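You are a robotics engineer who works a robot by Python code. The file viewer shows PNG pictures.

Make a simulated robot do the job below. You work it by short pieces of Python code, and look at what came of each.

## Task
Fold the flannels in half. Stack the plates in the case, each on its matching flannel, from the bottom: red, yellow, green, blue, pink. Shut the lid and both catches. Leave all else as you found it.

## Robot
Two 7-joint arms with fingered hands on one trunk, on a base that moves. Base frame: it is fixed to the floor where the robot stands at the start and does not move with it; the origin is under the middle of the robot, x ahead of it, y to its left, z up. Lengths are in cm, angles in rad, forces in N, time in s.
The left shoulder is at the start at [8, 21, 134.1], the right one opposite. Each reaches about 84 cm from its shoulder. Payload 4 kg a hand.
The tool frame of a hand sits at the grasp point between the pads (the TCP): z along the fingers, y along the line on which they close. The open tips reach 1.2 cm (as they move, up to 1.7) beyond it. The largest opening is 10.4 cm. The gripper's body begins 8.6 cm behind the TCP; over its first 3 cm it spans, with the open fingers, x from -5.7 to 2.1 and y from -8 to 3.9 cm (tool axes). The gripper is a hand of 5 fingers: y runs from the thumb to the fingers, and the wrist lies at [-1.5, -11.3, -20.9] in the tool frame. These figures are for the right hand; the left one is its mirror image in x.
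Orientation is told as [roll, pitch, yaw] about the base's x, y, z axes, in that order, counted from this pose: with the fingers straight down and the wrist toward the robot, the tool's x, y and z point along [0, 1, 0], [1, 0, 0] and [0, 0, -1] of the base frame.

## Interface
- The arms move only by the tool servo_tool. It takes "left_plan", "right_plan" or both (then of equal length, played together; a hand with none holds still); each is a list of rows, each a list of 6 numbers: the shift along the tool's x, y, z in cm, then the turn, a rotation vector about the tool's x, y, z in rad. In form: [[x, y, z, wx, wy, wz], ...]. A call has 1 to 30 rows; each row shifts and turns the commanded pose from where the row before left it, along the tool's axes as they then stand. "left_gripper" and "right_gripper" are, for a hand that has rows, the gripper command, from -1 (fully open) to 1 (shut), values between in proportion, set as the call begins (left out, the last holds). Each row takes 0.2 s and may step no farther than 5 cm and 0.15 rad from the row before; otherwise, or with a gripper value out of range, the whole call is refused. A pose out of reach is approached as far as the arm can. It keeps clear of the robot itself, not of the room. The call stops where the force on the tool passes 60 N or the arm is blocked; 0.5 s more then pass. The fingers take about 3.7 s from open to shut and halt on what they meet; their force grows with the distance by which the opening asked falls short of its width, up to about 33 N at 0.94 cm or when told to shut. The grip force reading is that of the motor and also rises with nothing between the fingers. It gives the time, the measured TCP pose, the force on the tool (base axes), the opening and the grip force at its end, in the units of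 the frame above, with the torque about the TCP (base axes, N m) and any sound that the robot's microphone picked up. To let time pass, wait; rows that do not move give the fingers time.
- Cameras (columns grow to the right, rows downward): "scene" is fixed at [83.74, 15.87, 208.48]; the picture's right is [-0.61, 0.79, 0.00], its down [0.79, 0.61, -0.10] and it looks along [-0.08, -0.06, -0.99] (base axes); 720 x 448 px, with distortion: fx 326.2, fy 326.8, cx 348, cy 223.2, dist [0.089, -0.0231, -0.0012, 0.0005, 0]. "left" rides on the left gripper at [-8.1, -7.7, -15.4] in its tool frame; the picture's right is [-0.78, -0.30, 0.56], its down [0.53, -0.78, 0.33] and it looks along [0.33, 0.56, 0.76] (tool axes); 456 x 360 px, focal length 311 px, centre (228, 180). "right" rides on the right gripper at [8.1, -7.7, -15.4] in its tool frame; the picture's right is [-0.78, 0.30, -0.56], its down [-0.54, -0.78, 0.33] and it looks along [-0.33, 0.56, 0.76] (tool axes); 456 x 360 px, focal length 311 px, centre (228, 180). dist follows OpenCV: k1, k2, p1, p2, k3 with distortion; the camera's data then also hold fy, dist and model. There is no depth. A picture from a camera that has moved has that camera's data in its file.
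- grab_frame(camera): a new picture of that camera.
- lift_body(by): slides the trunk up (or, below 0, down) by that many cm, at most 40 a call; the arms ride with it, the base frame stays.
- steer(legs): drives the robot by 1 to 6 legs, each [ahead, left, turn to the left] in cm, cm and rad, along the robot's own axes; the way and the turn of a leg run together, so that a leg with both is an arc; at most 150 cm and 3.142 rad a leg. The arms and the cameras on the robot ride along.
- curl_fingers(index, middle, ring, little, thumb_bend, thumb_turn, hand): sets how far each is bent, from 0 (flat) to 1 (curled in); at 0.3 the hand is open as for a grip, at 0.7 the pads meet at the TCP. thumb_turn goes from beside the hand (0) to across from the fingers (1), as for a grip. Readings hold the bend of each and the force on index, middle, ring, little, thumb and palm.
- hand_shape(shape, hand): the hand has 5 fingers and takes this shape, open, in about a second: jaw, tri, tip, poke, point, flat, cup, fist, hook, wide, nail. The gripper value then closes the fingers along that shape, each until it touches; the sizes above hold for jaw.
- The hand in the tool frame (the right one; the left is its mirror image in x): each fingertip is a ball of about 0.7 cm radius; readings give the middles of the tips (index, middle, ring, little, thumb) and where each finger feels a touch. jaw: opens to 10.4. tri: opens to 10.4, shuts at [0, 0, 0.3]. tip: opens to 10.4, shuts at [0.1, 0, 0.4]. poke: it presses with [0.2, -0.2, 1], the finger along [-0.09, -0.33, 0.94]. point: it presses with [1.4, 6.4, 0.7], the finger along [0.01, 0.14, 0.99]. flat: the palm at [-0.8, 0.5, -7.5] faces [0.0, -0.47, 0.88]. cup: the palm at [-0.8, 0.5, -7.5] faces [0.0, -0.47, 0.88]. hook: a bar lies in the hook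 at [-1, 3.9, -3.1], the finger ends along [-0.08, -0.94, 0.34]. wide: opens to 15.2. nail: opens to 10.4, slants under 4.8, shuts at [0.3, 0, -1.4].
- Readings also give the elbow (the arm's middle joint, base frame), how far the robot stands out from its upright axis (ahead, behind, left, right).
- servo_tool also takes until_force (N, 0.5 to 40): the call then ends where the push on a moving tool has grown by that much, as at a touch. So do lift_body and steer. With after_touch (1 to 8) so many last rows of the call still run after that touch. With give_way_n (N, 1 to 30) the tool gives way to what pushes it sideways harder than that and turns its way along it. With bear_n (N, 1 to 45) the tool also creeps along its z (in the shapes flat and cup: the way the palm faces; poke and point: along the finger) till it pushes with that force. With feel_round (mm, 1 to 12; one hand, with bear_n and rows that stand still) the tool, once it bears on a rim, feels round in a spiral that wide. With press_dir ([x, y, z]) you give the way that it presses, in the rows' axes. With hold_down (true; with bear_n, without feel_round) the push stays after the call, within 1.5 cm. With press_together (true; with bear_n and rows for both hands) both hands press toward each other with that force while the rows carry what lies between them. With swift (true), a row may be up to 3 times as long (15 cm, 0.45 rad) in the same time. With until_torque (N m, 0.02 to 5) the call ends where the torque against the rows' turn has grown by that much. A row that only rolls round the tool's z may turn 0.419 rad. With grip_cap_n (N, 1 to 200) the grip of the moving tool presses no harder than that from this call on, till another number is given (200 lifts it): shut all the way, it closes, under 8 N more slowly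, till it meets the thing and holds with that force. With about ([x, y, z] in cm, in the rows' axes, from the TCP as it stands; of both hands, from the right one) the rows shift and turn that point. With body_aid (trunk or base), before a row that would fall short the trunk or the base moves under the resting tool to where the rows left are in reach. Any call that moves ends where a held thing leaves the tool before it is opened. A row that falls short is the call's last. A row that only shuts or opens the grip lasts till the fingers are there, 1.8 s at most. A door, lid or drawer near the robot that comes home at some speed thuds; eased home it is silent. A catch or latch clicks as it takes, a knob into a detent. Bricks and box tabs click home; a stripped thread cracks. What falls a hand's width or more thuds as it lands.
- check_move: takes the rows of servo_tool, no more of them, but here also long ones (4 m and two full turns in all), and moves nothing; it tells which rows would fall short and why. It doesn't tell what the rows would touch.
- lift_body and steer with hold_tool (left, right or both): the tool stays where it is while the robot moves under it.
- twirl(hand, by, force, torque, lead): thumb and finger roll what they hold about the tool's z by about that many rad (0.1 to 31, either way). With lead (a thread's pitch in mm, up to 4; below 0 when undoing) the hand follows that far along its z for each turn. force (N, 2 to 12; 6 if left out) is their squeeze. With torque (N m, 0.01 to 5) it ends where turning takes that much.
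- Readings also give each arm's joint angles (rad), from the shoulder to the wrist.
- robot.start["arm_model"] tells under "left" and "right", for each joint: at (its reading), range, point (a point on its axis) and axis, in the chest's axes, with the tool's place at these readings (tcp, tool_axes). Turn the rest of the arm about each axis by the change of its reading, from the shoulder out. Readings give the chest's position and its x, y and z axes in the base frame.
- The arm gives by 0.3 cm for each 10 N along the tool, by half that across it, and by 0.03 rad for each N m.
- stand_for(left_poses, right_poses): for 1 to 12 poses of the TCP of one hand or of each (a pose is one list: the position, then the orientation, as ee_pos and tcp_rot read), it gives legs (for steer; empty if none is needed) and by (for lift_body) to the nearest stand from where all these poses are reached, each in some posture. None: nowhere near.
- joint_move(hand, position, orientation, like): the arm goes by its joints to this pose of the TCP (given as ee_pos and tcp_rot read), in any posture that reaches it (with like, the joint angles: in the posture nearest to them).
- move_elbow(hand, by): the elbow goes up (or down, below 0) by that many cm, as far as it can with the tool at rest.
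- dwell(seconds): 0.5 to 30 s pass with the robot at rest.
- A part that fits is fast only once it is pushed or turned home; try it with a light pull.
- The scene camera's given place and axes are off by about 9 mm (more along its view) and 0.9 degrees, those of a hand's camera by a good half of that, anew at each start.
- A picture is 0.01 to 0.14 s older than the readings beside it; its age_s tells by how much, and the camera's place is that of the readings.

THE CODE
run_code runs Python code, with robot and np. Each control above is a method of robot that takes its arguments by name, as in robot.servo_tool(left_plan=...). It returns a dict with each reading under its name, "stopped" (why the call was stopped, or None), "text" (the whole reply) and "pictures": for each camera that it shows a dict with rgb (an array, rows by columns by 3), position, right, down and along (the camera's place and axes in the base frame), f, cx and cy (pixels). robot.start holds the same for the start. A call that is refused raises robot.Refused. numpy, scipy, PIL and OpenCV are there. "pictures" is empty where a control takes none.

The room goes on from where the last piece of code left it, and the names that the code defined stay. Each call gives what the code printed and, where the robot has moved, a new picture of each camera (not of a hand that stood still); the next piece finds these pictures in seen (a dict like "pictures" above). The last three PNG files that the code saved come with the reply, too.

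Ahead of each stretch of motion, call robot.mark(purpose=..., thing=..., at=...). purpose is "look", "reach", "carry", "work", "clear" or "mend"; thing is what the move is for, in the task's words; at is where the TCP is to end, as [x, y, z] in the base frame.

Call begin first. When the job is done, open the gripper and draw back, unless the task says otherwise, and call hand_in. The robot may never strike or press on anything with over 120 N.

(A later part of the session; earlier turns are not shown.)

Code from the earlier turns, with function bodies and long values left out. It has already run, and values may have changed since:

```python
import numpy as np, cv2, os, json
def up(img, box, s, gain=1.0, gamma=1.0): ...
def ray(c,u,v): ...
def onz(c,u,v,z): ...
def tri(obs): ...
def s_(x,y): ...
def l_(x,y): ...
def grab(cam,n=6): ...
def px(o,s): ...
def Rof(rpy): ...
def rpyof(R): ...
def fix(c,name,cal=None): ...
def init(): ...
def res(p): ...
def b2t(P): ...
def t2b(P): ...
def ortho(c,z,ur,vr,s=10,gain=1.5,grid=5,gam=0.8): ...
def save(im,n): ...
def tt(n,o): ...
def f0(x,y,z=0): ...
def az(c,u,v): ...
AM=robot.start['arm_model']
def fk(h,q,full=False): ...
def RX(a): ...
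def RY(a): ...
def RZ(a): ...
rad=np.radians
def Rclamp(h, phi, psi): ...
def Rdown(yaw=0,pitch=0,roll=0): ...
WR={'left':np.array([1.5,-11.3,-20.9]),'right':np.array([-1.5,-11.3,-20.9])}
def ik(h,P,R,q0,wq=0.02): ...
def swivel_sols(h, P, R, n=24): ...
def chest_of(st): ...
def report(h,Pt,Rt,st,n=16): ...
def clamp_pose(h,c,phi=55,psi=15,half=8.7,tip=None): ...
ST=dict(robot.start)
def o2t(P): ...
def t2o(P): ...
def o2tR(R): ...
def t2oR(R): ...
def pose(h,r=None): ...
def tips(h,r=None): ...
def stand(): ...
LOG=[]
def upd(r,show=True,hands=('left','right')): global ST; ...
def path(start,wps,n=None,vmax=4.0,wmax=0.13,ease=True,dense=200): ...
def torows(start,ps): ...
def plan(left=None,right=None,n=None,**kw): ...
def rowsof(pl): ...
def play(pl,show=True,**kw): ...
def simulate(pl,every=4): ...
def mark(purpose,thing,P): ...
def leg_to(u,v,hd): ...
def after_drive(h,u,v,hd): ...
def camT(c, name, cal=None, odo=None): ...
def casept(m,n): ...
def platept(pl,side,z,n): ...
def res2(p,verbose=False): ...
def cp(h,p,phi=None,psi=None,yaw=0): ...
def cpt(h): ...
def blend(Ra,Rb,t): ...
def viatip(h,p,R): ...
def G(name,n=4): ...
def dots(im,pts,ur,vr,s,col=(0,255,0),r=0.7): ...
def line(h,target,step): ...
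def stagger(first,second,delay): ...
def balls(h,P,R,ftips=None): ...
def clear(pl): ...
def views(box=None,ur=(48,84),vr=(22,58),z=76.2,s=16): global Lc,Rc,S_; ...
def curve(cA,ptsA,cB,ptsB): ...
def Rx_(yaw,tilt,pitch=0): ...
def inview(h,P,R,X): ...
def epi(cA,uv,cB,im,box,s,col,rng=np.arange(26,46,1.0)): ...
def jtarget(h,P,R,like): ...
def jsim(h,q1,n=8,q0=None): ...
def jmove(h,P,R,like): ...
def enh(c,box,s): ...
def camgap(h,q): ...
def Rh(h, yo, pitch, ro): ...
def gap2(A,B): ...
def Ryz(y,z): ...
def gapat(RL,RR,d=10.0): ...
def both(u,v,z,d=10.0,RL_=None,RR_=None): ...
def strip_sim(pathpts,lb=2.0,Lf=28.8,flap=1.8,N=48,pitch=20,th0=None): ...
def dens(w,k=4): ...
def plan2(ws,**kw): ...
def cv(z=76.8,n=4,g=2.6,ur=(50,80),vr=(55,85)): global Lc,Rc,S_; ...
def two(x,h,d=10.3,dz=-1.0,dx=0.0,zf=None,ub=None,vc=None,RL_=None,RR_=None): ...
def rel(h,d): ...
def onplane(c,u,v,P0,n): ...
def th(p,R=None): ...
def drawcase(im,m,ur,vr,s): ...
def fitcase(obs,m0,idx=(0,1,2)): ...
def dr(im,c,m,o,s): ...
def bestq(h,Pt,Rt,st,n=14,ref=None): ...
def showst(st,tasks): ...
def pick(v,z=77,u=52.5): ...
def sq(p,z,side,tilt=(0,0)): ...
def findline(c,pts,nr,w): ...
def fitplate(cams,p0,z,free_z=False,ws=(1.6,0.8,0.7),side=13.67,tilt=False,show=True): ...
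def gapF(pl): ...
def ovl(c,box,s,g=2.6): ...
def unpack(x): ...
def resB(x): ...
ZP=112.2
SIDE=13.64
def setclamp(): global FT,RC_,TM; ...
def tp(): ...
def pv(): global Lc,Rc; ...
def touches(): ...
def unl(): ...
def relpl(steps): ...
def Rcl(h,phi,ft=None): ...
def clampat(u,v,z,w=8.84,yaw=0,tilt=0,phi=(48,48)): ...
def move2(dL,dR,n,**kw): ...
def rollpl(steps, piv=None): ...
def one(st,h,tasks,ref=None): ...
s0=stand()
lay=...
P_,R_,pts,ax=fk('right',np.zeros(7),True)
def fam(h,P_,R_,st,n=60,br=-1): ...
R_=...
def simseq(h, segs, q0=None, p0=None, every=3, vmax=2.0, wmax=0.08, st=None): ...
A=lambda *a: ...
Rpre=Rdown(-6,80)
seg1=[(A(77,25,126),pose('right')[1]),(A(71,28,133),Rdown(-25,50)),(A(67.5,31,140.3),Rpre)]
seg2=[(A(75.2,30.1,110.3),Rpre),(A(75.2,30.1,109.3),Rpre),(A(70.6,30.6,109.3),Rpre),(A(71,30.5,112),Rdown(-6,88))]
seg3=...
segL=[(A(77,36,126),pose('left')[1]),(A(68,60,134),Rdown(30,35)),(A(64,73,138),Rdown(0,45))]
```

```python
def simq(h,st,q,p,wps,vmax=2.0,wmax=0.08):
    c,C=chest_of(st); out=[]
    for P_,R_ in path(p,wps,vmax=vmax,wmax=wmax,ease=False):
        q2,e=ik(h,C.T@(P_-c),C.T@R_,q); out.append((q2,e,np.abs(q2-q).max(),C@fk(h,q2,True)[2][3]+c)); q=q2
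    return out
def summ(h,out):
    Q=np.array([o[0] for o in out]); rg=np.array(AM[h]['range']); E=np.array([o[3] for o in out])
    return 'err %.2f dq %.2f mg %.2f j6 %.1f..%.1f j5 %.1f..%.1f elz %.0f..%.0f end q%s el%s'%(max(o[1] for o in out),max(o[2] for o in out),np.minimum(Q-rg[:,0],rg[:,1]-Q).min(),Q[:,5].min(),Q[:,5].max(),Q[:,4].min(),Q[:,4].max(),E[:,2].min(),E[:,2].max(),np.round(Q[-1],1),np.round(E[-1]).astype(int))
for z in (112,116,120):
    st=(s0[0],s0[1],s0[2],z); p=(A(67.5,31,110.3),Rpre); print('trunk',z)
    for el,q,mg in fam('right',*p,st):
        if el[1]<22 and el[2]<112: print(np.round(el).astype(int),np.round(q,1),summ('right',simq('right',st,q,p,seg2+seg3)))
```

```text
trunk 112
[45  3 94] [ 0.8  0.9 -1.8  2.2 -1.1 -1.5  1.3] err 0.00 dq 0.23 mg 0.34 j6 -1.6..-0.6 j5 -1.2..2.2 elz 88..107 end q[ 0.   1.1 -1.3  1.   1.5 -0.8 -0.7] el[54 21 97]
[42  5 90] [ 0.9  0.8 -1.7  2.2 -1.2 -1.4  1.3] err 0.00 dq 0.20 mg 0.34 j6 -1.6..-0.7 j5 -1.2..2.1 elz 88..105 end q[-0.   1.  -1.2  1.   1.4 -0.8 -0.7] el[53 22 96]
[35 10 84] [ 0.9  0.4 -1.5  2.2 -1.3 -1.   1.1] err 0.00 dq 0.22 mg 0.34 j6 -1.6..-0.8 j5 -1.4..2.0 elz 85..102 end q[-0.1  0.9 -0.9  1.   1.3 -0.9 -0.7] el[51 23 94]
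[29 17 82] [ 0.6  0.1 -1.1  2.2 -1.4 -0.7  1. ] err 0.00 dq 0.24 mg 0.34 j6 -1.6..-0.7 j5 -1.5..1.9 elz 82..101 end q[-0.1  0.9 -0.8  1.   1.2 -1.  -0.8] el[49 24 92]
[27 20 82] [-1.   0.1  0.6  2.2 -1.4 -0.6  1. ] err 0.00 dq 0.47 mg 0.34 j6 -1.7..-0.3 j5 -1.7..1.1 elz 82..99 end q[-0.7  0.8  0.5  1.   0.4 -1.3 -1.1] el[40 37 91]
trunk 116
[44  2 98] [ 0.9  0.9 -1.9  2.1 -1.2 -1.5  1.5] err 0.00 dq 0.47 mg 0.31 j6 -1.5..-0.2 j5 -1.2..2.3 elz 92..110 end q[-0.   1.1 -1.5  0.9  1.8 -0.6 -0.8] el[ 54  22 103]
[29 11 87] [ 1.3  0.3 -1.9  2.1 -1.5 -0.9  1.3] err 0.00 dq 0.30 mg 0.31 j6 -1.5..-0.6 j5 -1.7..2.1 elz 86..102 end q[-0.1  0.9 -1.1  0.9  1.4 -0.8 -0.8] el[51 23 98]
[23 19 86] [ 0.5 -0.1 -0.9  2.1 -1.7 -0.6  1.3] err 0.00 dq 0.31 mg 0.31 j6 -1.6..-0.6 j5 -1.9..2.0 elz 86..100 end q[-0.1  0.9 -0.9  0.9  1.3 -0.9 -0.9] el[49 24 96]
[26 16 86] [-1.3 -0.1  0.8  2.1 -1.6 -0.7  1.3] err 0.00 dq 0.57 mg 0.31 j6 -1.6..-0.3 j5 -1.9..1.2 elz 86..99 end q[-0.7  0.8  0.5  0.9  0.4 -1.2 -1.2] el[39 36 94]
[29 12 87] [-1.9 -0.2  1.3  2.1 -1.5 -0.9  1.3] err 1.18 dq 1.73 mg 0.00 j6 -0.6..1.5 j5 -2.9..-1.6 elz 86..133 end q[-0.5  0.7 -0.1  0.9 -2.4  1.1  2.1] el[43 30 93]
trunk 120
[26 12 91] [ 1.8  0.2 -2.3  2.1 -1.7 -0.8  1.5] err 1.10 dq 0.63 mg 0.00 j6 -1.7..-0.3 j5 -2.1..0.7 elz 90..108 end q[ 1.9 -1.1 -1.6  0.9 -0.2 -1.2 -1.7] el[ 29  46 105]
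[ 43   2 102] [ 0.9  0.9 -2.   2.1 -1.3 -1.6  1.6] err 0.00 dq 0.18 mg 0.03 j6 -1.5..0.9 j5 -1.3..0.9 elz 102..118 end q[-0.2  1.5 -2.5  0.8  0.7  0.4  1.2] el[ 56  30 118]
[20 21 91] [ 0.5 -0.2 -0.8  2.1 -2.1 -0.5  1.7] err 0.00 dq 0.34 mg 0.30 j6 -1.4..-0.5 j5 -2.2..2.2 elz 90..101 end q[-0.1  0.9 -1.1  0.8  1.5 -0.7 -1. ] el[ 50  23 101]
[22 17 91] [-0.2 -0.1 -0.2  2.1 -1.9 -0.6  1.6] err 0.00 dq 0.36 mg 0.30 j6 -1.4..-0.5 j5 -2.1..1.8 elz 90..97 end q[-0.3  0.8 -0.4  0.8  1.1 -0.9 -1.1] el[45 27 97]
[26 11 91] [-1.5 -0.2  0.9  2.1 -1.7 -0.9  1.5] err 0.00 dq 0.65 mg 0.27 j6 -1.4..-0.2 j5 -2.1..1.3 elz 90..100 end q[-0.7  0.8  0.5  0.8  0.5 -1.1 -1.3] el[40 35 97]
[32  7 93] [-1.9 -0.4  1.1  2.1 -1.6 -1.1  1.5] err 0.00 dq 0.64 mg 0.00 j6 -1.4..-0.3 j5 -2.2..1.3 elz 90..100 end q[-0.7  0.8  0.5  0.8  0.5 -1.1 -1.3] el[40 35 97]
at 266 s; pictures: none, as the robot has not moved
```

```python
ZT=113.0; dz=stand()[3]-ZT
PLn,RLn=pose('left'); PRn,RRn=pose('right')
segL=[(PLn+[-0.3,0.2,2.5],RLn),(A(77,38,127),blend(RLn,Rdown(30,35),0.15)),(A(68,60,136),Rdown(30,35)),(A(63,75,110+dz),Rdown(0,45))]
pa=path(pose('left'),segL,vmax=4.0,wmax=0.14)
pb=path(pose('right'),[(PRn+[-0.3,-0.2,2.5],RRn),(PRn+[-3,-0.5,6],RRn)],vmax=1.5)
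pl=stagger(('left',pa),('right',pb),0)
print(len(pa),gapF(pl).min(),robot.check_move(**rowsof(pl))['text'].split('\n')[0])
simulate({'left':pa},5)
mark('mend','red plate',segL[-1][0])
r=play(pl)
if not r['stopped']:
    for h in ('right','left'): r=upd(robot.hand_shape(shape='tri',hand=h),False)
    print(ST['left_bend'],ST['right_bend'])
    st=(s0[0],s0[1],s0[2],ZT); c,C=chest_of(st)
    qpre,e=ik('right',C.T@(A(67.5,31,110.3)-c),C.T@Rpre,A(0.9,0.6,-1.55,2.2,-1.25,-1.15,1.2)); print(qpre,e)
    jsim('right',qpre)
```

```text
20 11.1 every row is in reach
left 0 tcp [ 80.52  30.3  121.97] el [ 44.32  49.47 129.78] wr [ 71.54  42.45 140.42] q [-0.59  1.06  0.23  0.83  0.07 -1.41  1.77] err 0.001
left 5 tcp [ 74.94  42.82 129.12] el [ 44.3   53.32 127.69] wr [ 63.65  46.76 149.74] q [-0.47  0.98 -0.    1.35 -0.15 -1.85  1.46] err 0.000
left 10 tcp [ 71.05  52.07 132.74] el [ 43.05  58.7  125.01] wr [ 55.21  46.57 149.69] q [-0.28  0.85 -0.36  1.71 -0.44 -1.91  1.02] err 0.000
left 15 tcp [ 66.42  64.5  138.07] el [ 35.59  66.86 120.16] wr [ 45.29  58.6  147.39] q [ 0.21  0.58 -0.5   2.2  -0.32 -1.53  0.41] err 0.000
left 19 tcp [ 63.    75.   143.17] el [ 32.5   73.34 121.04] wr [ 40.19  76.5  149.94] q [ 0.7   0.65 -0.15  2.17  0.74 -1.4  -0.15] err 0.000
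t 271.5 stopped None stand [ 16.81  39.08   8.35 146.25]
  | left joints allow a turn about the tool's z of: [3.142, -3.316]
  | right joints allow a turn about the tool's z of: [1.396, -3.316]
  | stops so far: 2, the hardest at 64 N
  left tcp [ 62.97  75.03 142.92] F [ 2.36 -2.45  1.2 ] gap 14.84 ff [0.1, 0.0, 0.1, 0.0, 0.0, 0.1] el [ 32.14  73.32 121.  ] q [ 0.71  0.64 -0.16  2.18  0.75 -1.41 -0.15]
  right tcp [ 77.57  25.27 127.02] F [ 1.69  0.92 -0.1 ] gap 14.78 ff [0.0, 0.0, 0.1, 0.1, 0.1, 0.0] el [ 46.45   9.63 124.7 ] q [ 0.59  0.84 -0.37  1.45  0.85 -1.82  1.74]
[0.3, 0.3, 0.94, 0.95, 0.3, 0.96] [0.3, 0.3, 0.95, 0.96, 0.22, 0.97]
[ 0.93  0.54 -1.67  2.2  -1.29 -1.16  1.22] 9.195997775162552e-05
0.00 tcp [ 77.21  25.35 127.27] cam [ 80.05  14.54 142.67] el [ 46.46   9.76 124.81] wr [ 69.08  11.12 144.58] lowtip 121.7
0.12 tcp [ 78.3   22.76 123.94] cam [ 78.8   17.19 142.13] el [ 45.27   9.05 124.14] wr [ 67.53  14.6  143.58] lowtip 119.5
0.25 tcp [ 79.08  20.38 122.77] cam [ 76.93  20.47 141.68] el [ 44.07   8.44 123.53] wr [ 65.55  18.04 142.26] lowtip 119.9
0.38 tcp [ 79.51  19.01 123.61] cam [ 74.37  24.26 141.17] el [ 42.89   7.93 122.97] wr [ 63.11  21.3  140.76] lowtip 122.6
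0.50 tcp [ 79.39  19.12 126.07] cam [ 71.07  28.28 140.53] el [ 41.72   7.54 122.45] wr [ 60.2   24.28 139.26] lowtip 124.2
0.62 tcp [ 78.4   20.78 129.67] cam [ 67.05  32.21 139.8 ] el [ 40.58   7.24 121.97] wr [ 56.87  26.87 137.89] lowtip 126.2
0.75 tcp [ 76.26  23.7  133.97] cam [ 62.44  35.73 139.11] el [ 39.48   7.06 121.51] wr [ 53.19  29.01 136.82] lowtip 129.3
0.88 tcp [ 72.75  27.28 138.63] cam [ 57.44  38.57 138.63] el [ 38.43   6.99 121.07] wr [ 49.28  30.63 136.15] lowtip 133.1
1.00 tcp [ 67.9   30.8  143.43] cam [ 52.33  40.6  138.55] el [ 37.42   7.03 120.65] wr [ 45.28  31.69 135.95] lowtip 137.5
at 273 s; pictures: scene, right, left
```

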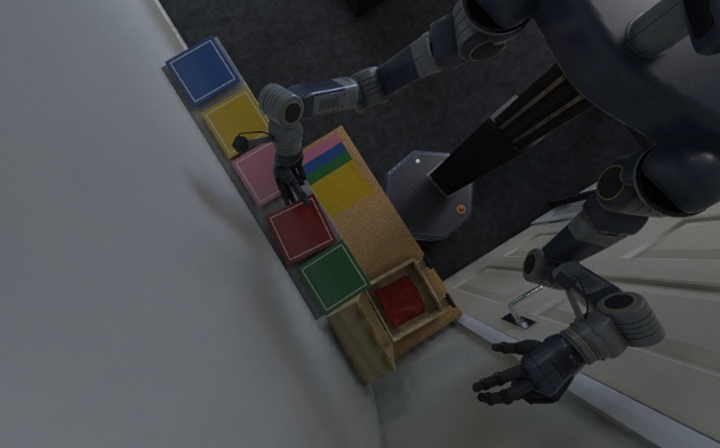

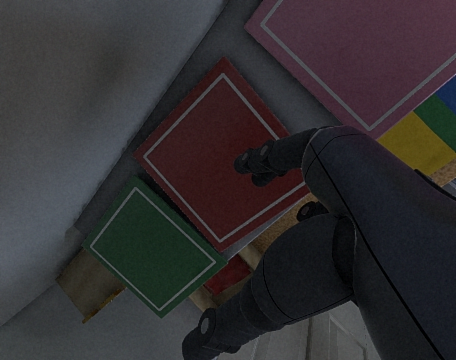

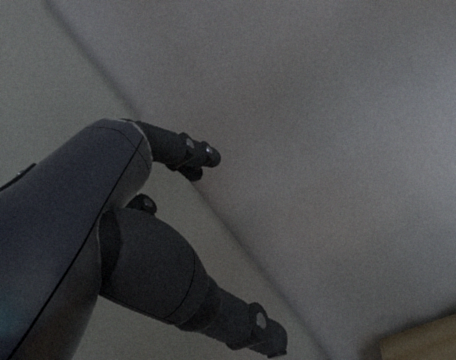

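```python
Rc=G('right',4); xr=fitplate([Rc],(81.58,29.41,rad(-6)),ZP,False,side=SIDE)
dz=stand()[3]-ZT
mark('reach','red plate',A(67.5,31,110.3))
r=jmove('right',A(67.5,31,110.3+dz),Rpre,qpre)
if not r['stopped']:
    r=upd(robot.lift_body(by=-dz))
    Rc=G('right',6); save(up(Rc['rgb'],(0,0,456,360),3,2.6,0.75),'c.png')
```

```text
plate u 81.57 v 29.39 yaw -5.88 z 112.20 tilt 0.0 0.0 n/side [22 22 22 14] med res 0.007
Traceback (most recent call last):
  File "code127", line 4, in <module>
    r=jmove('right',A(67.5,31,110.3+dz),Rpre,qpre)
  File "code43", line 11, in jmove
    return upd(robot.joint_move(hand=h,position=[float(x) for x in t2o(P)],orientation=[float(x) for x in rpyof(t2oR(R))],like=[float(x) for x in like]),hands=(h,))
               ~~~~~~~~~~~~~~~~^^^^^^^^^^^^^^^^^^^^^^^^^^^^^^^^^^^^^^^^^^^^^^^^^^^^^^^^^^^^^^^^^^^^^^^^^^^^^^^^^^^^^^^^^^^^^^^^^^^^^^^^^^^^^^^^^^^^^^^^^
Refused: it found no way there; nothing moved
at 273 s; pictures: scene
```

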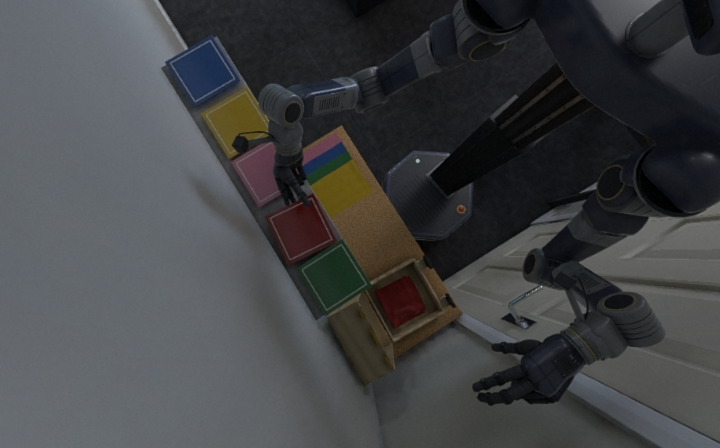

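```python
def jtrace(h,q1,n=16,q0=None,st=None):
    c,C=chest_of(stand() if st is None else st); q0=np.array(ST[h+'_joint angles']) if q0 is None else q0; o=[]
    for t in np.linspace(0,1,n+1)[1:]:
        P_,R_=fk(h,q0+(q1-q0)*t); o.append((C@P_+c,C@R_))
    return o
tr_=jtrace('right',qpre,8)
wps=[(A(p[0][0],p[0][1],max(p[0][2],126.5)),p[1]) for p in tr_[:-1]]+[(A(67.5,31,110.3+dz),Rpre)]
pl=plan(right=wps,vmax=3.5,wmax=0.14)
print(len(pl['right'])); simulate(pl,3)
print(robot.check_move(**rowsof(pl))['text'][:600])
print(camgap('right',qpre))
```

```text
21
right 0 tcp [ 77.6   24.94 126.94] el [ 46.56   9.61 124.96] wr [ 69.16  11.47 144.71] q [ 0.59  0.84 -0.39  1.45  0.81 -1.81  1.73] err 0.001
right 3 tcp [ 78.1   22.45 126.5 ] el [ 46.32   8.56 125.27] wr [ 66.7   15.53 146.26] q [ 0.62  0.85 -0.55  1.59  0.55 -1.79  1.69] err 0.000
right 6 tcp [ 78.98  19.85 126.5 ] el [ 45.4    7.41 125.1 ] wr [ 64.21  19.48 145.21] q [ 0.68  0.84 -0.74  1.71  0.26 -1.71  1.6 ] err 0.000
right 9 tcp [ 79.12  19.27 126.5 ] el [ 43.1    6.76 123.74] wr [ 60.9   23.46 141.29] q [ 0.75  0.76 -0.99  1.82 -0.08 -1.57  1.53] err 0.000
right 12 tcp [ 78.23  20.7  129.26] el [ 41.23   6.07 122.95] wr [ 56.95  26.72 138.14] q [ 0.83  0.7  -1.23  1.92 -0.43 -1.45  1.48] err 0.000
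right 15 tcp [ 75.39  24.49 134.89] el [ 40.91   5.01 123.41] wr [ 52.16  29.51 136.73] q [ 0.87  0.71 -1.47  2.04 -0.76 -1.39  1.42] err 0.000
right 18 tcp [ 69.93  29.39 141.34] el [ 42.07   4.04 124.77] wr [ 46.77  31.51 136.06] q [ 0.87  0.76 -1.69  2.16 -1.09 -1.4   1.34] err 0.000
right 20 tcp [ 67.5   31.   143.55] el [ 42.79   3.79 125.45] wr [ 44.9   31.87 136.01] q [ 0.86  0.79 -1.76  2.2  -1.19 -1.41  1.3 ] err 0.000
every row is in reach
right fingertips at the last pose, as now bent (base frame): [[75.1, 6.0, 149.3], [74.4, 4.3, 149.3], [67.5, 6.0, 143.8], [66.3, 5.2, 143.9], [72.8, 6.1, 137.7]]
(np.float64(-10.649816894364895), np.float64(3.970521217891696), np.float64(-3.821887802711941), np.float64(1.0762027035863715))
at 273 s; pictures: scene
```

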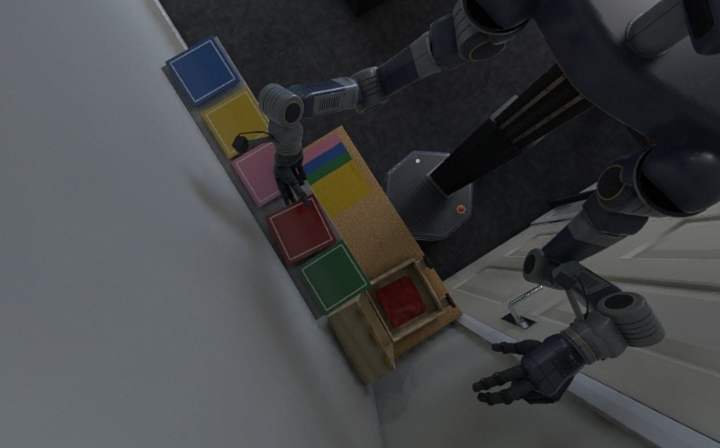

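```python
mark('reach','red plate',A(67.5,31,110.3))
r=play(pl,right_gripper=-0.15)
if not r['stopped'] and np.linalg.norm(pose('right')[0]-pl['right'][-1][0])<0.6:
    r=upd(robot.lift_body(by=-dz))
    print(tips('right'))
    Rc=G('right',6); save(up(Rc['rgb'],(0,0,456,360),3,2.6,0.75),'c.png')
```

```text
t 278.4 stopped None stand [ 16.81  39.08   8.35 146.23]
  | right joints allow a turn about the tool's z of: [4.014, -1.222]
  | stops so far: 2, the hardest at 64 N
  right tcp [ 67.51  30.93 143.63] F [ 0.1  -2.94 -0.1 ] gap 5.91 ff [0.0, 0.0, 0.0, 0.1, 0.0, 0.1] el [ 43.75   3.4  126.3 ] q [ 0.84  0.83 -1.77  2.21 -1.18 -1.46  1.31]
t 283.0 stopped None stand [ 16.81  39.08   8.35 113.  ]
  | stops so far: 2, the hardest at 64 N
  left tcp [ 62.9   75.05 109.71] F [ 2.81 -1.01  0.2 ] gap 10.34 ff [0.1, 0.0, 0.0, 0.0, 0.0, 0.0] el [32.24 73.36 87.8 ] q [ 0.71  0.64 -0.16  2.18  0.74 -1.41 -0.15]
  right tcp [ 67.44  30.84 110.42] F [-0.19 -4.21 -0.3 ] gap 5.91 ff [0.1, 0.1, 0.0, 0.1, 0.0, 0.0] el [43.69  3.27 93.1 ] q [ 0.84  0.83 -1.77  2.21 -1.18 -1.46  1.31]
[[ 68.56  31.59 114.01]
 [ 68.41  29.81 113.95]
 [ 61.71  28.9  110.65]
 [ 60.85  27.94 110.71]
 [ 67.06  30.88 106.62]]
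at 283 s; pictures: scene, right, left, c.png
```

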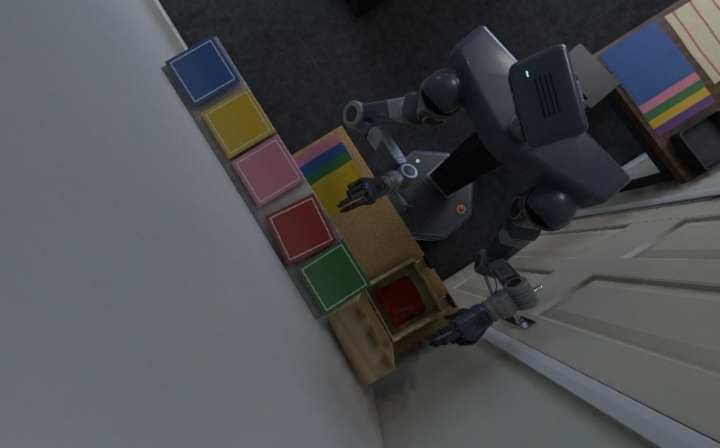

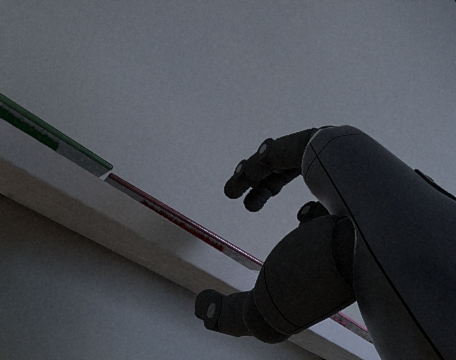

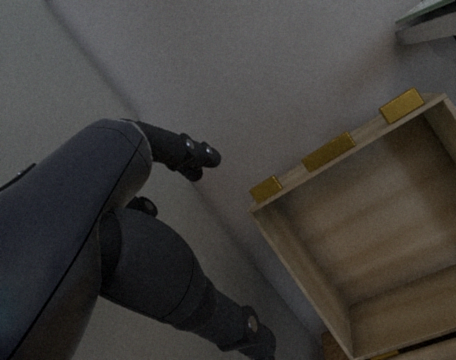

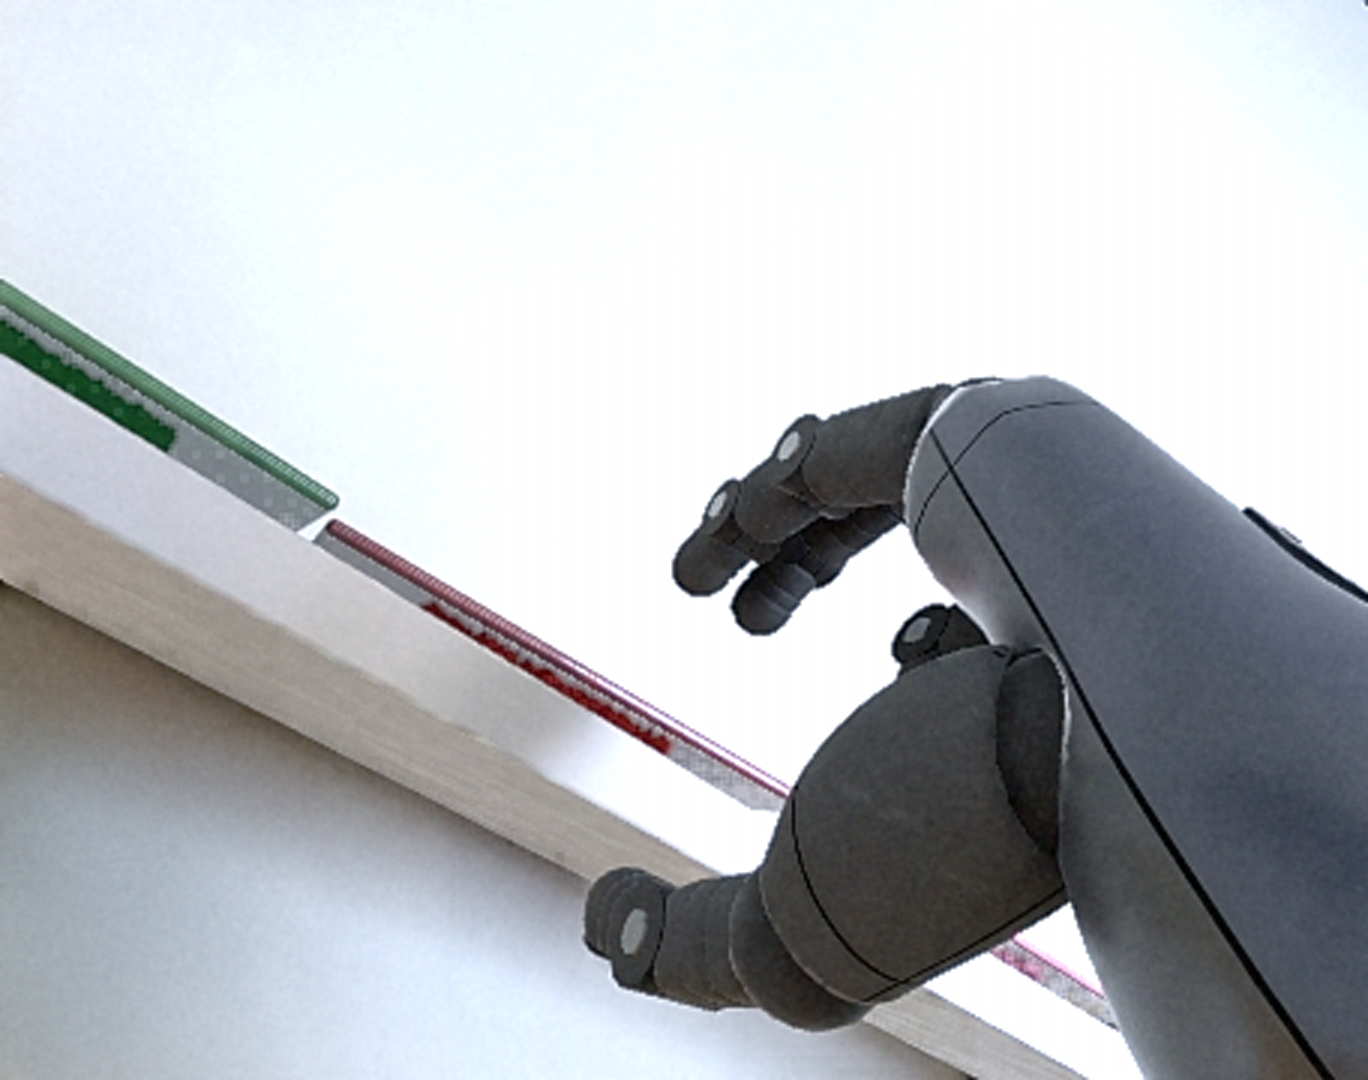

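```python
save(up(Rc['rgb'],(0,85,280,280),5,2.2,0.8),'a.png')
p3_=px((0,0),3); print(b2t(Rc['position']))
for nm,q in [('red foot L top',(432,602)),('red foot R top',(674,738)),('green foot R top',(177,428))]:
    print(nm,[np.round(b2t(onz(Rc,*p3_(*q),z)),1) for z in (111.6,111.7,111.8)])
for nm,q in [('shelf top',(300,533)),('shelf top',(700,762)),('shelf bottom',(200,575)),('shelf bottom',(600,795)),('green slab top',(200,405)),('green slab bottom',(200,428))]:
    print(nm,onplane(Rc,*p3_(*q),A(72.4 if 'shelf' in nm else 72.72,0,0),A(1,0,0)))
Rp=RZ(xr[2]); cp_=A(xr[0],xr[1],0)
for q in [(432,602),(674,738)]:
    o=b2t(Rc['position']); d=b2t(ray(Rc,*p3_(*q)))
    for t in (22,24,26,28,30): print(np.round(Rp.T@(o+d*t-cp_),2),end=' ')
    print()
```

```text
[ 51.49  41.13 105.32]
red foot L top [array([ 74.7,  34.9, 111.6]), array([ 75.1,  34.8, 111.7]), array([ 75.5,  34.7, 111.8])]
red foot R top [array([ 73.4,  27.3, 111.6]), array([ 73.8,  27.1, 111.7]), array([ 74.1,  26.9, 111.8])]
green foot R top [array([ 73.6,  41.9, 111.6]), array([ 74. ,  41.9, 111.7]), array([ 74.3,  41.9, 111.8])]
shelf top [ 72.4   38.73 110.73]
shelf top [ 72.4   26.91 111.13]
shelf bottom [ 72.4   39.87 108.93]
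shelf bottom [ 72.4   29.33 109.06]
green slab top [ 72.72  41.78 112.02]
green slab bottom [ 72.72  41.51 111.6 ]
[-10.11   5.18 110.88] [ -8.2    4.87 111.38] [ -6.29   4.55 111.89] [ -4.38   4.24 112.39] [ -2.47   3.93 112.9 ] 
[-11.96  -0.88 110.5 ] [-10.21  -1.74 110.97] [ -8.47  -2.6  111.44] [ -6.73  -3.47 111.91] [ -4.99  -4.33 112.38]
at 283 s; pictures: a.png
```

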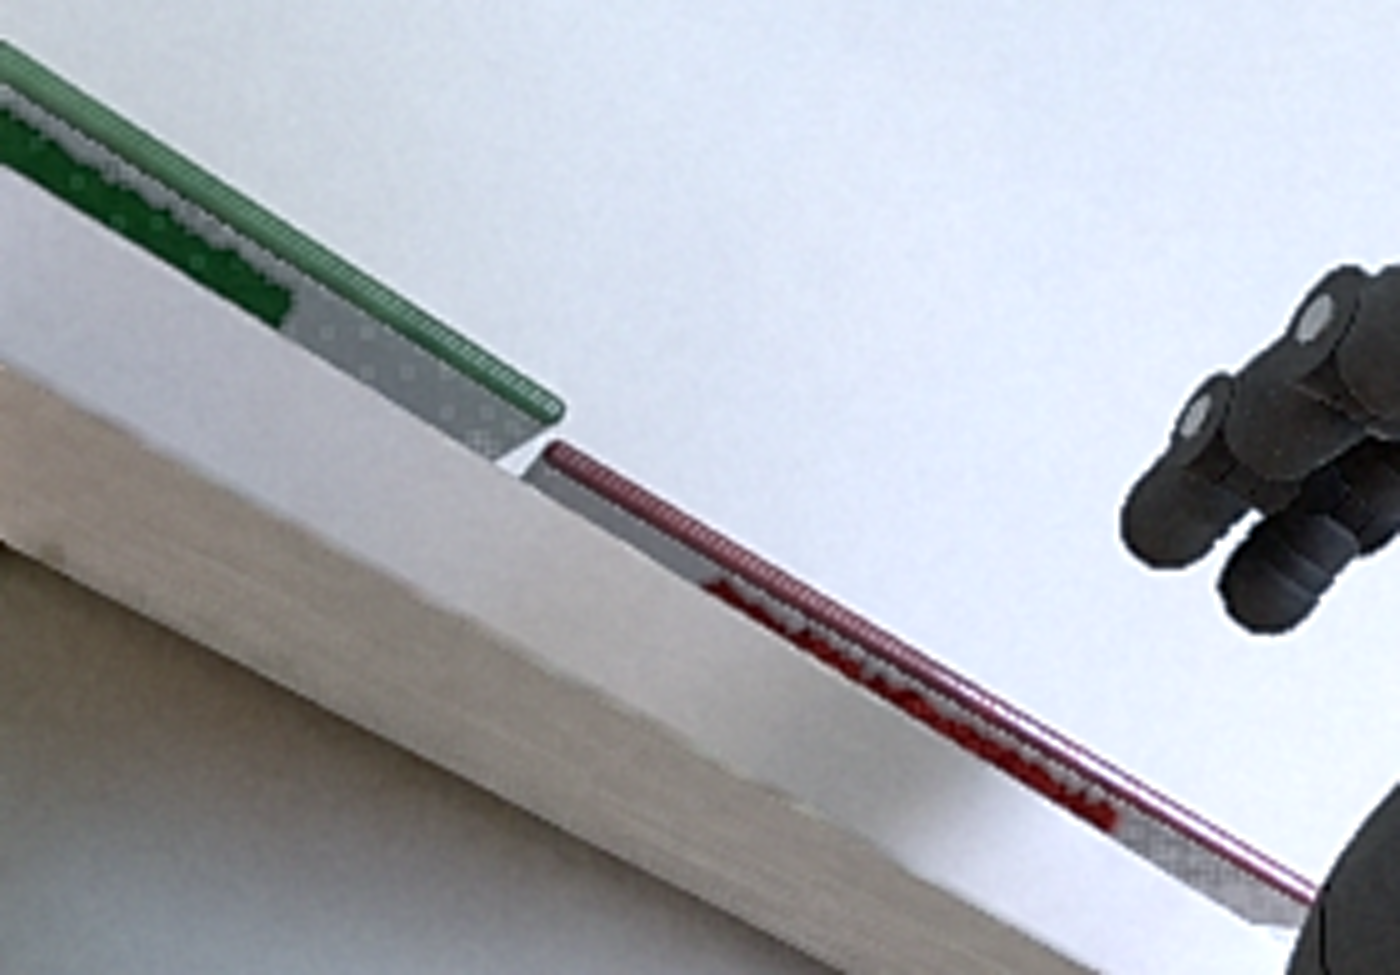

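```python
PRn,RRn=pose('right')
for nm,q,x in [('ring disc',(918,628),-1.65),('ring front',(893,650),-2.3),('ring front2',(900,620),-2.3),('index PIP',(790,445),1.75),('index DIP',(718,505),1.6),('thumb IP',(635,930),0.7)]:
    P_=onplane(Rc,*p3_(*q),PRn+RRn[:,0]*x,RRn[:,0]); print(nm,'tool',np.round(RRn.T@(P_-PRn),2),'world',np.round(P_,1))
for q in [(585,915),(625,988),(700,1008),(750,1008),(815,1028),(900,1000),(1060,895),(1100,1080),(620,868),(700,880),(760,870),(850,715)]:
    P_=onplane(Rc,*p3_(*q),PRn,RRn[:,0]); print(q,'tool',np.round(RRn.T@(P_-PRn),2))
print(ST['right_fingertips'])
```

```text
ring disc tool [-1.65  1.9  -4.32] world [ 63.4  29.6 113. ]
ring front tool [-2.3   2.19 -2.97] world [ 64.7  28.8 113.1]
ring front2 tool [-2.3   2.92 -3.01] world [ 64.8  28.8 113.8]
index PIP tool [ 1.75  4.47 -3.56] world [ 64.9  32.8 115.4]
index DIP tool [ 1.6   4.24 -1.02] world [ 67.3  32.4 114.8]
thumb IP tool [ 0.7  -4.62 -1.65] world [ 65.1  31.8 106.2]
(585, 915) tool [-0.   -3.98  1.75]
(625, 988) tool [ 0.   -5.3  -0.66]
(700, 1008) tool [ 0.   -5.52 -3.02]
(750, 1008) tool [-0.   -5.48 -4.22]
(815, 1028) tool [-0.   -5.66 -5.65]
(900, 1000) tool [-0.   -5.28 -7.05]
(1060, 895) tool [-0.   -4.13 -9.15]
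(1100, 1080) tool [-0.   -5.89 -9.71]
(620, 868) tool [-0.   -3.08  0.97]
(700, 880) tool [-0.   -3.51 -2.01]
(760, 870) tool [-0.   -3.45 -3.64]
(850, 715) tool [-0.   -1.   -4.99]
[[0.88, 3.71, 0.4], [-0.9, 3.67, 0.45], [-2.54, -0.71, -5.45], [-3.58, -0.77, -6.21], [-0.02, -3.81, 0.27]]
at 283 s; pictures: none, as the robot has not moved
```

```python
S_=G('scene',6); Rc=G('right',6); Lc=G('left',4)
save(up(S_['rgb'],(0,0,720,448),2,1.4,0.8),'a.png'); save(up(Rc['rgb'],(0,0,456,360),3,1.8,0.8),'b.png'); save(up(Lc['rgb'],(0,0,456,360),2,1.8,0.8),'c.png')
print(stand(),pose('right'),tips('right'))
print([k for k in ST])
```

```text
[ 16.81  39.08   8.35 113.  ] (array([ 67.44,  30.84, 110.42]), array([[ 0.11,  0.17,  0.98],
       [ 0.99, -0.02, -0.1 ],
       [ 0.  ,  0.99, -0.17]])) [[ 68.56  31.59 114.01]
 [ 68.41  29.81 113.95]
 [ 61.71  28.9  110.65]
 [ 60.85  27.94 110.71]
 [ 67.06  30.88 106.62]]
['stopped', 'text', 'time', 'left_ee_pos', 'left_tcp_rot', 'left_wrist_force', 'left_ft_torque', 'left_finger_gap', 'left_finger_force', 'left_shape', 'left_bend', 'left_finger forces', 'left_fingertips', 'left_joint angles', 'left_elbow', 'right_ee_pos', 'right_tcp_rot', 'right_wrist_force', 'right_ft_torque', 'right_finger_gap', 'right_finger_force', 'right_shape', 'right_bend', 'right_finger forces', 'right_fingertips', 'right_joint angles', 'right_elbow', 'trunk travel left (down, up)', 'robot x, y, heading', 'stands out', 'chest position', 'chest axes', 'pictures', 'arm_model', 'left_mean force', 'right_mean force', "left joints allow a turn about the tool's z of", "right joints allow a turn about the tool's z of", 'right_touch', 'stopped in row 10 (right hand)', 'stopped in row 7 (left hand)', 'left hand out of reach, approached as far as the arm can', 'left_touch',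 'stops so far', 'stopped in row 4 (left hand)', 'stopped in row 3 (left hand)']
at 283 s; pictures: a.png, b.png, c.png
```

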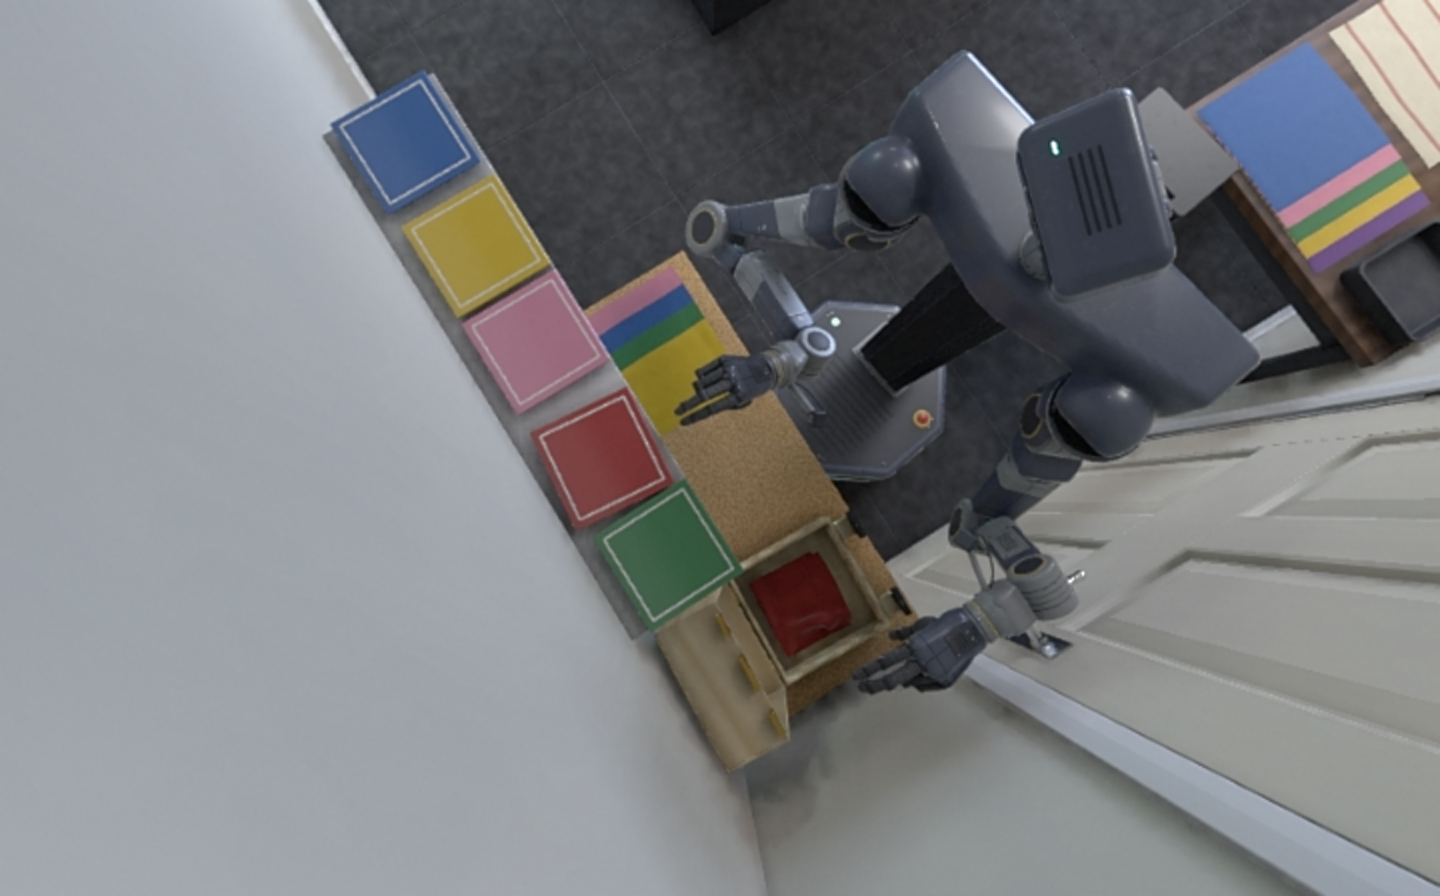

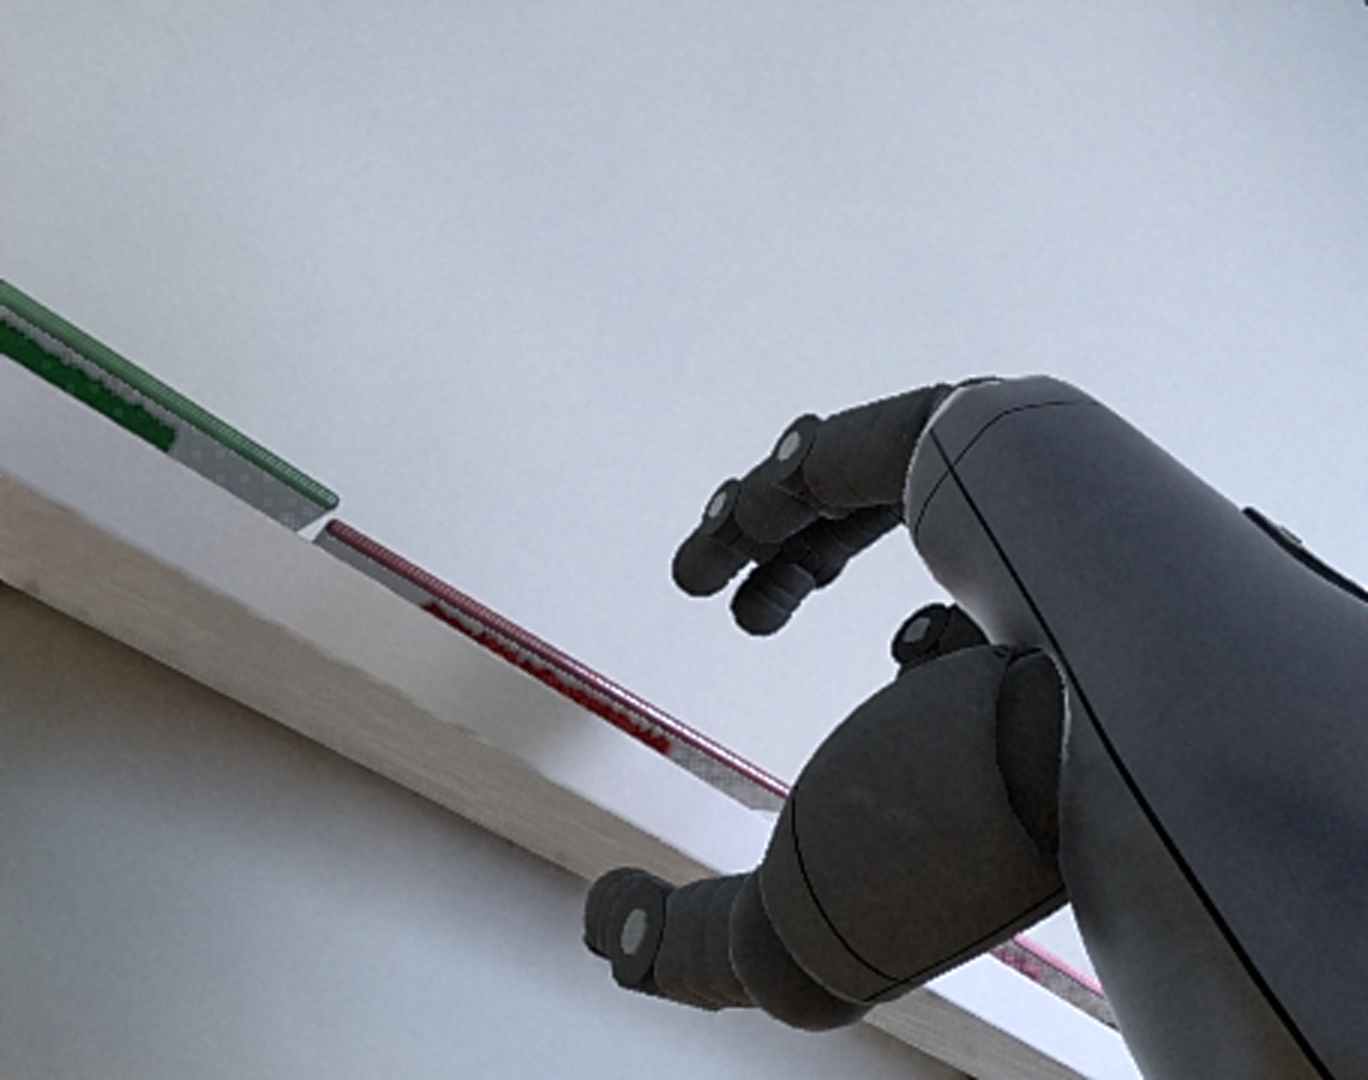

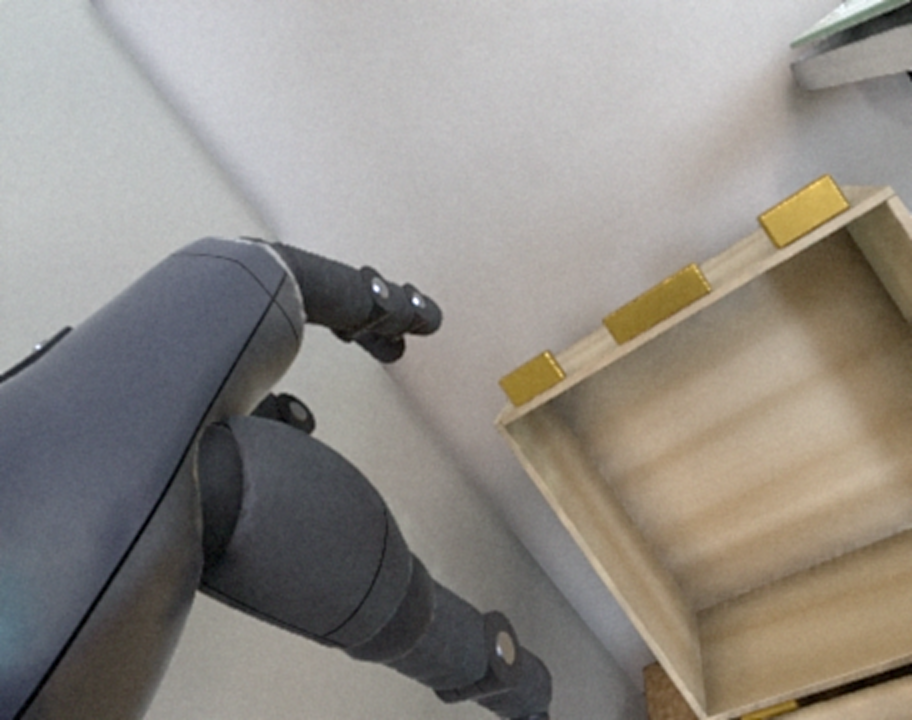

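```python
P0,R0=pose('right'); tm=tips('right')[:2].mean(0)-P0; print(tm)
Pt=np.array([76.2,29.95,112.55])-tm
mark('reach','red plate',Pt)
pl=plan(right=[(Pt+[-2.5,0.2,1.3],Rpre),(Pt+[-0.3,0,0.9],Rpre),(Pt,Rpre)],vmax=1.2)
print(len(pl['right']))
r=play(pl)
print(tips('right')); touches()
Rc=G('right',4); S_=G('scene',4)
save(up(Rc['rgb'],(0,0,456,360),3,1.8,0.8),'b.png')
```

```text
[ 1.04 -0.14  3.56]
10
t 285.5 stopped None stand [ 16.81  39.08   8.35 112.94]
  | right joints allow a turn about the tool's z of: [4.189, -1.222]
  | stops so far: 2, the hardest at 64 N
  right tcp [ 75.13  30.14 109.02] F [ 0.03 -4.24  3.5 ] gap 6.14 ff [1.9, 2.0, 0.1, 0.0, 0.1, 0.0] el [44.81  2.83 94.4 ] q [ 0.83  0.9  -1.64  1.98 -1.09 -1.29  1.48]
[[ 76.35  31.04 112.79]
 [ 76.18  29.13 112.85]
 [ 69.41  28.2  109.27]
 [ 68.54  27.24 109.35]
 [ 74.73  30.16 105.22]]
  right 0 F 1.9 at [ 76.35  30.97 112.34] rel tip [ 0.98 -0.23 -5.43]
  right 1 F 2.0 at [ 76.07  29.19 112.29] rel tip [ 0.4   0.16 -6.23]
at 285 s; pictures: scene, right, b.png
```

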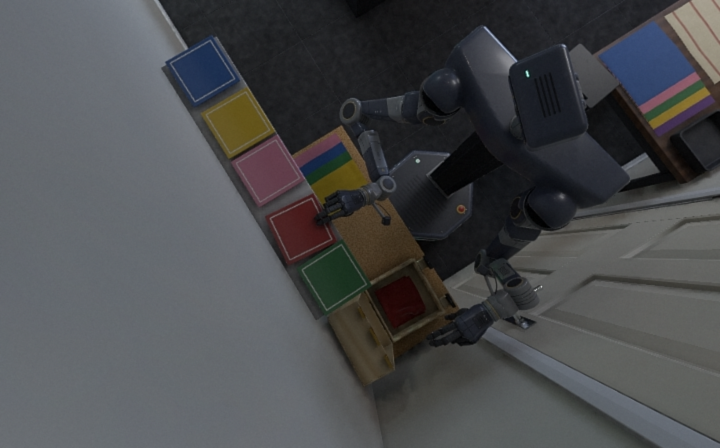

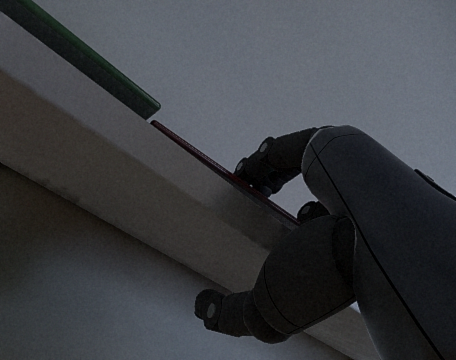

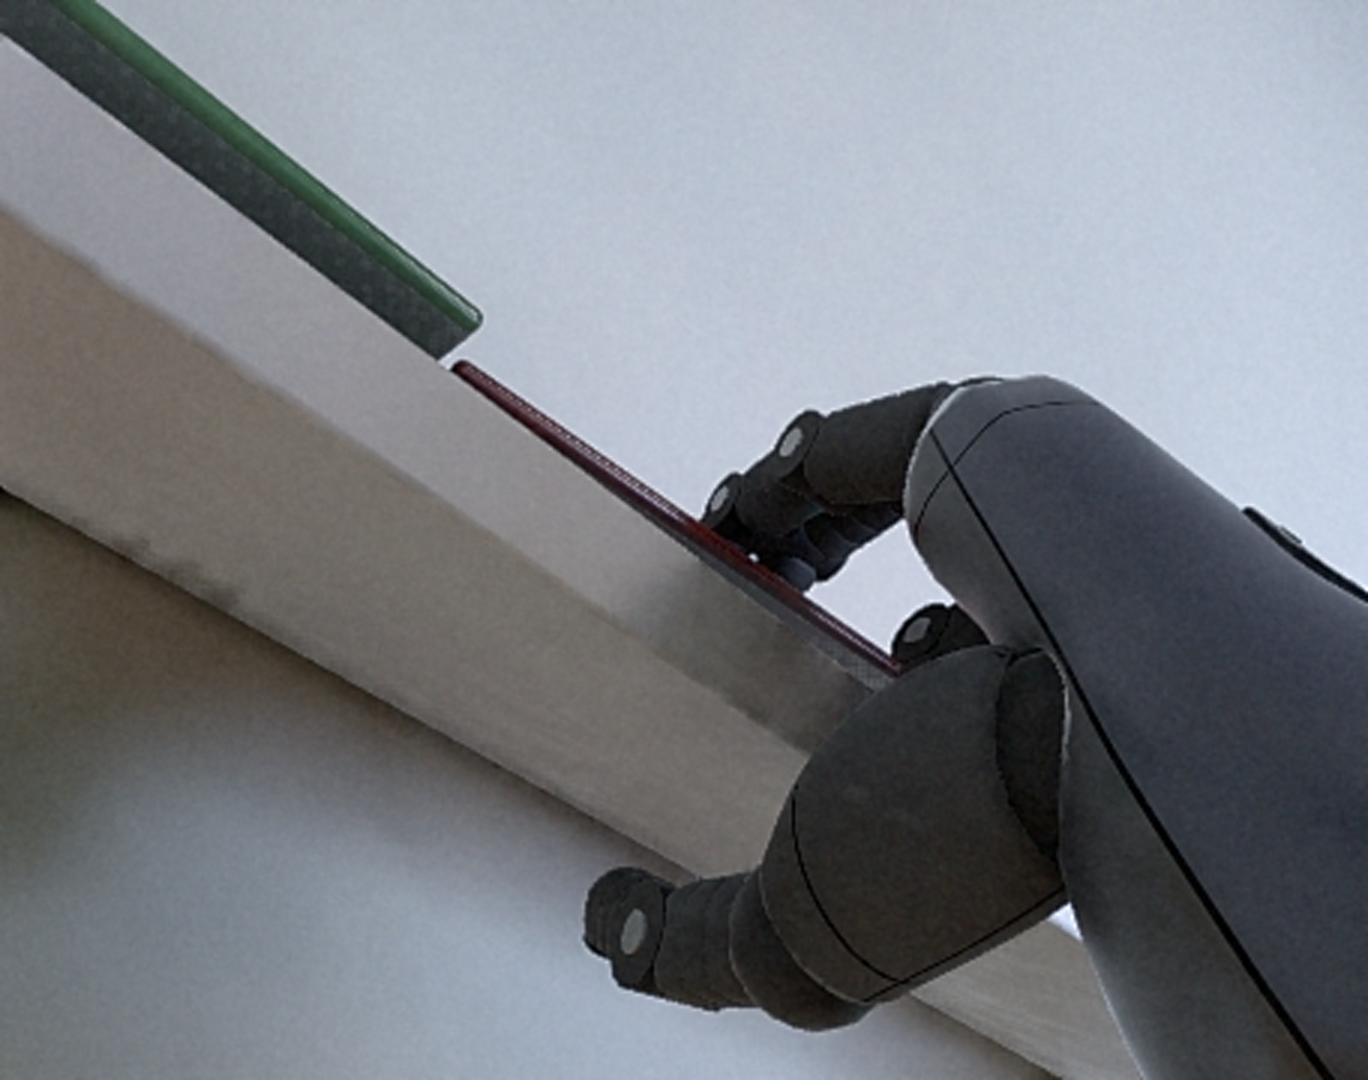

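```python
P0,R0=pose('right')
Pt=P0+[-5.2,-0.1,-0.15]
mark('work','red plate',Pt)
pl=plan(right=[(P0+[-0.3,0,-0.15],R0),(Pt,R0)],vmax=0.8)
print(len(pl['right']))
r=play(pl)
print(tips('right'))
Rc=G('right',4); S_=G('scene',6)
x=fitplate([S_],(81.57-5.2,29.3,rad(-5.9)),ZP,side=SIDE)
save(up(Rc['rgb'],(0,0,456,360),3,1.8,0.8),'b.png'); save(ortho(S_,ZP,(60,92),(12,56),20,1.6),'a.png')
```

```text
9
t 287.6 stopped None stand [ 16.81  39.08   8.35 113.01]
  | right joints allow a turn about the tool's z of: [4.189, -1.222]
  | stops so far: 2, the hardest at 64 N
  right tcp [ 69.96  30.05 108.68] F [ 1.72 -3.31 -0.8 ] gap 5.83 ff [0.1, 0.0, 0.1, 0.1, 0.0, 0.0] el [42.77  2.29 93.2 ] q [ 0.91  0.84 -1.78  2.14 -1.17 -1.38  1.41]
[[ 71.13  30.77 112.18]
 [ 70.94  29.17 112.21]
 [ 64.23  28.11 108.97]
 [ 63.37  27.16 109.05]
 [ 69.55  30.06 104.88]]
plate u 494.79 v -11.30 yaw -5.62 z 112.20 tilt 0.0 0.0 n/side [0 0 7 7] med res 0.014
at 288 s; pictures: scene, right, b.png, a.png
```

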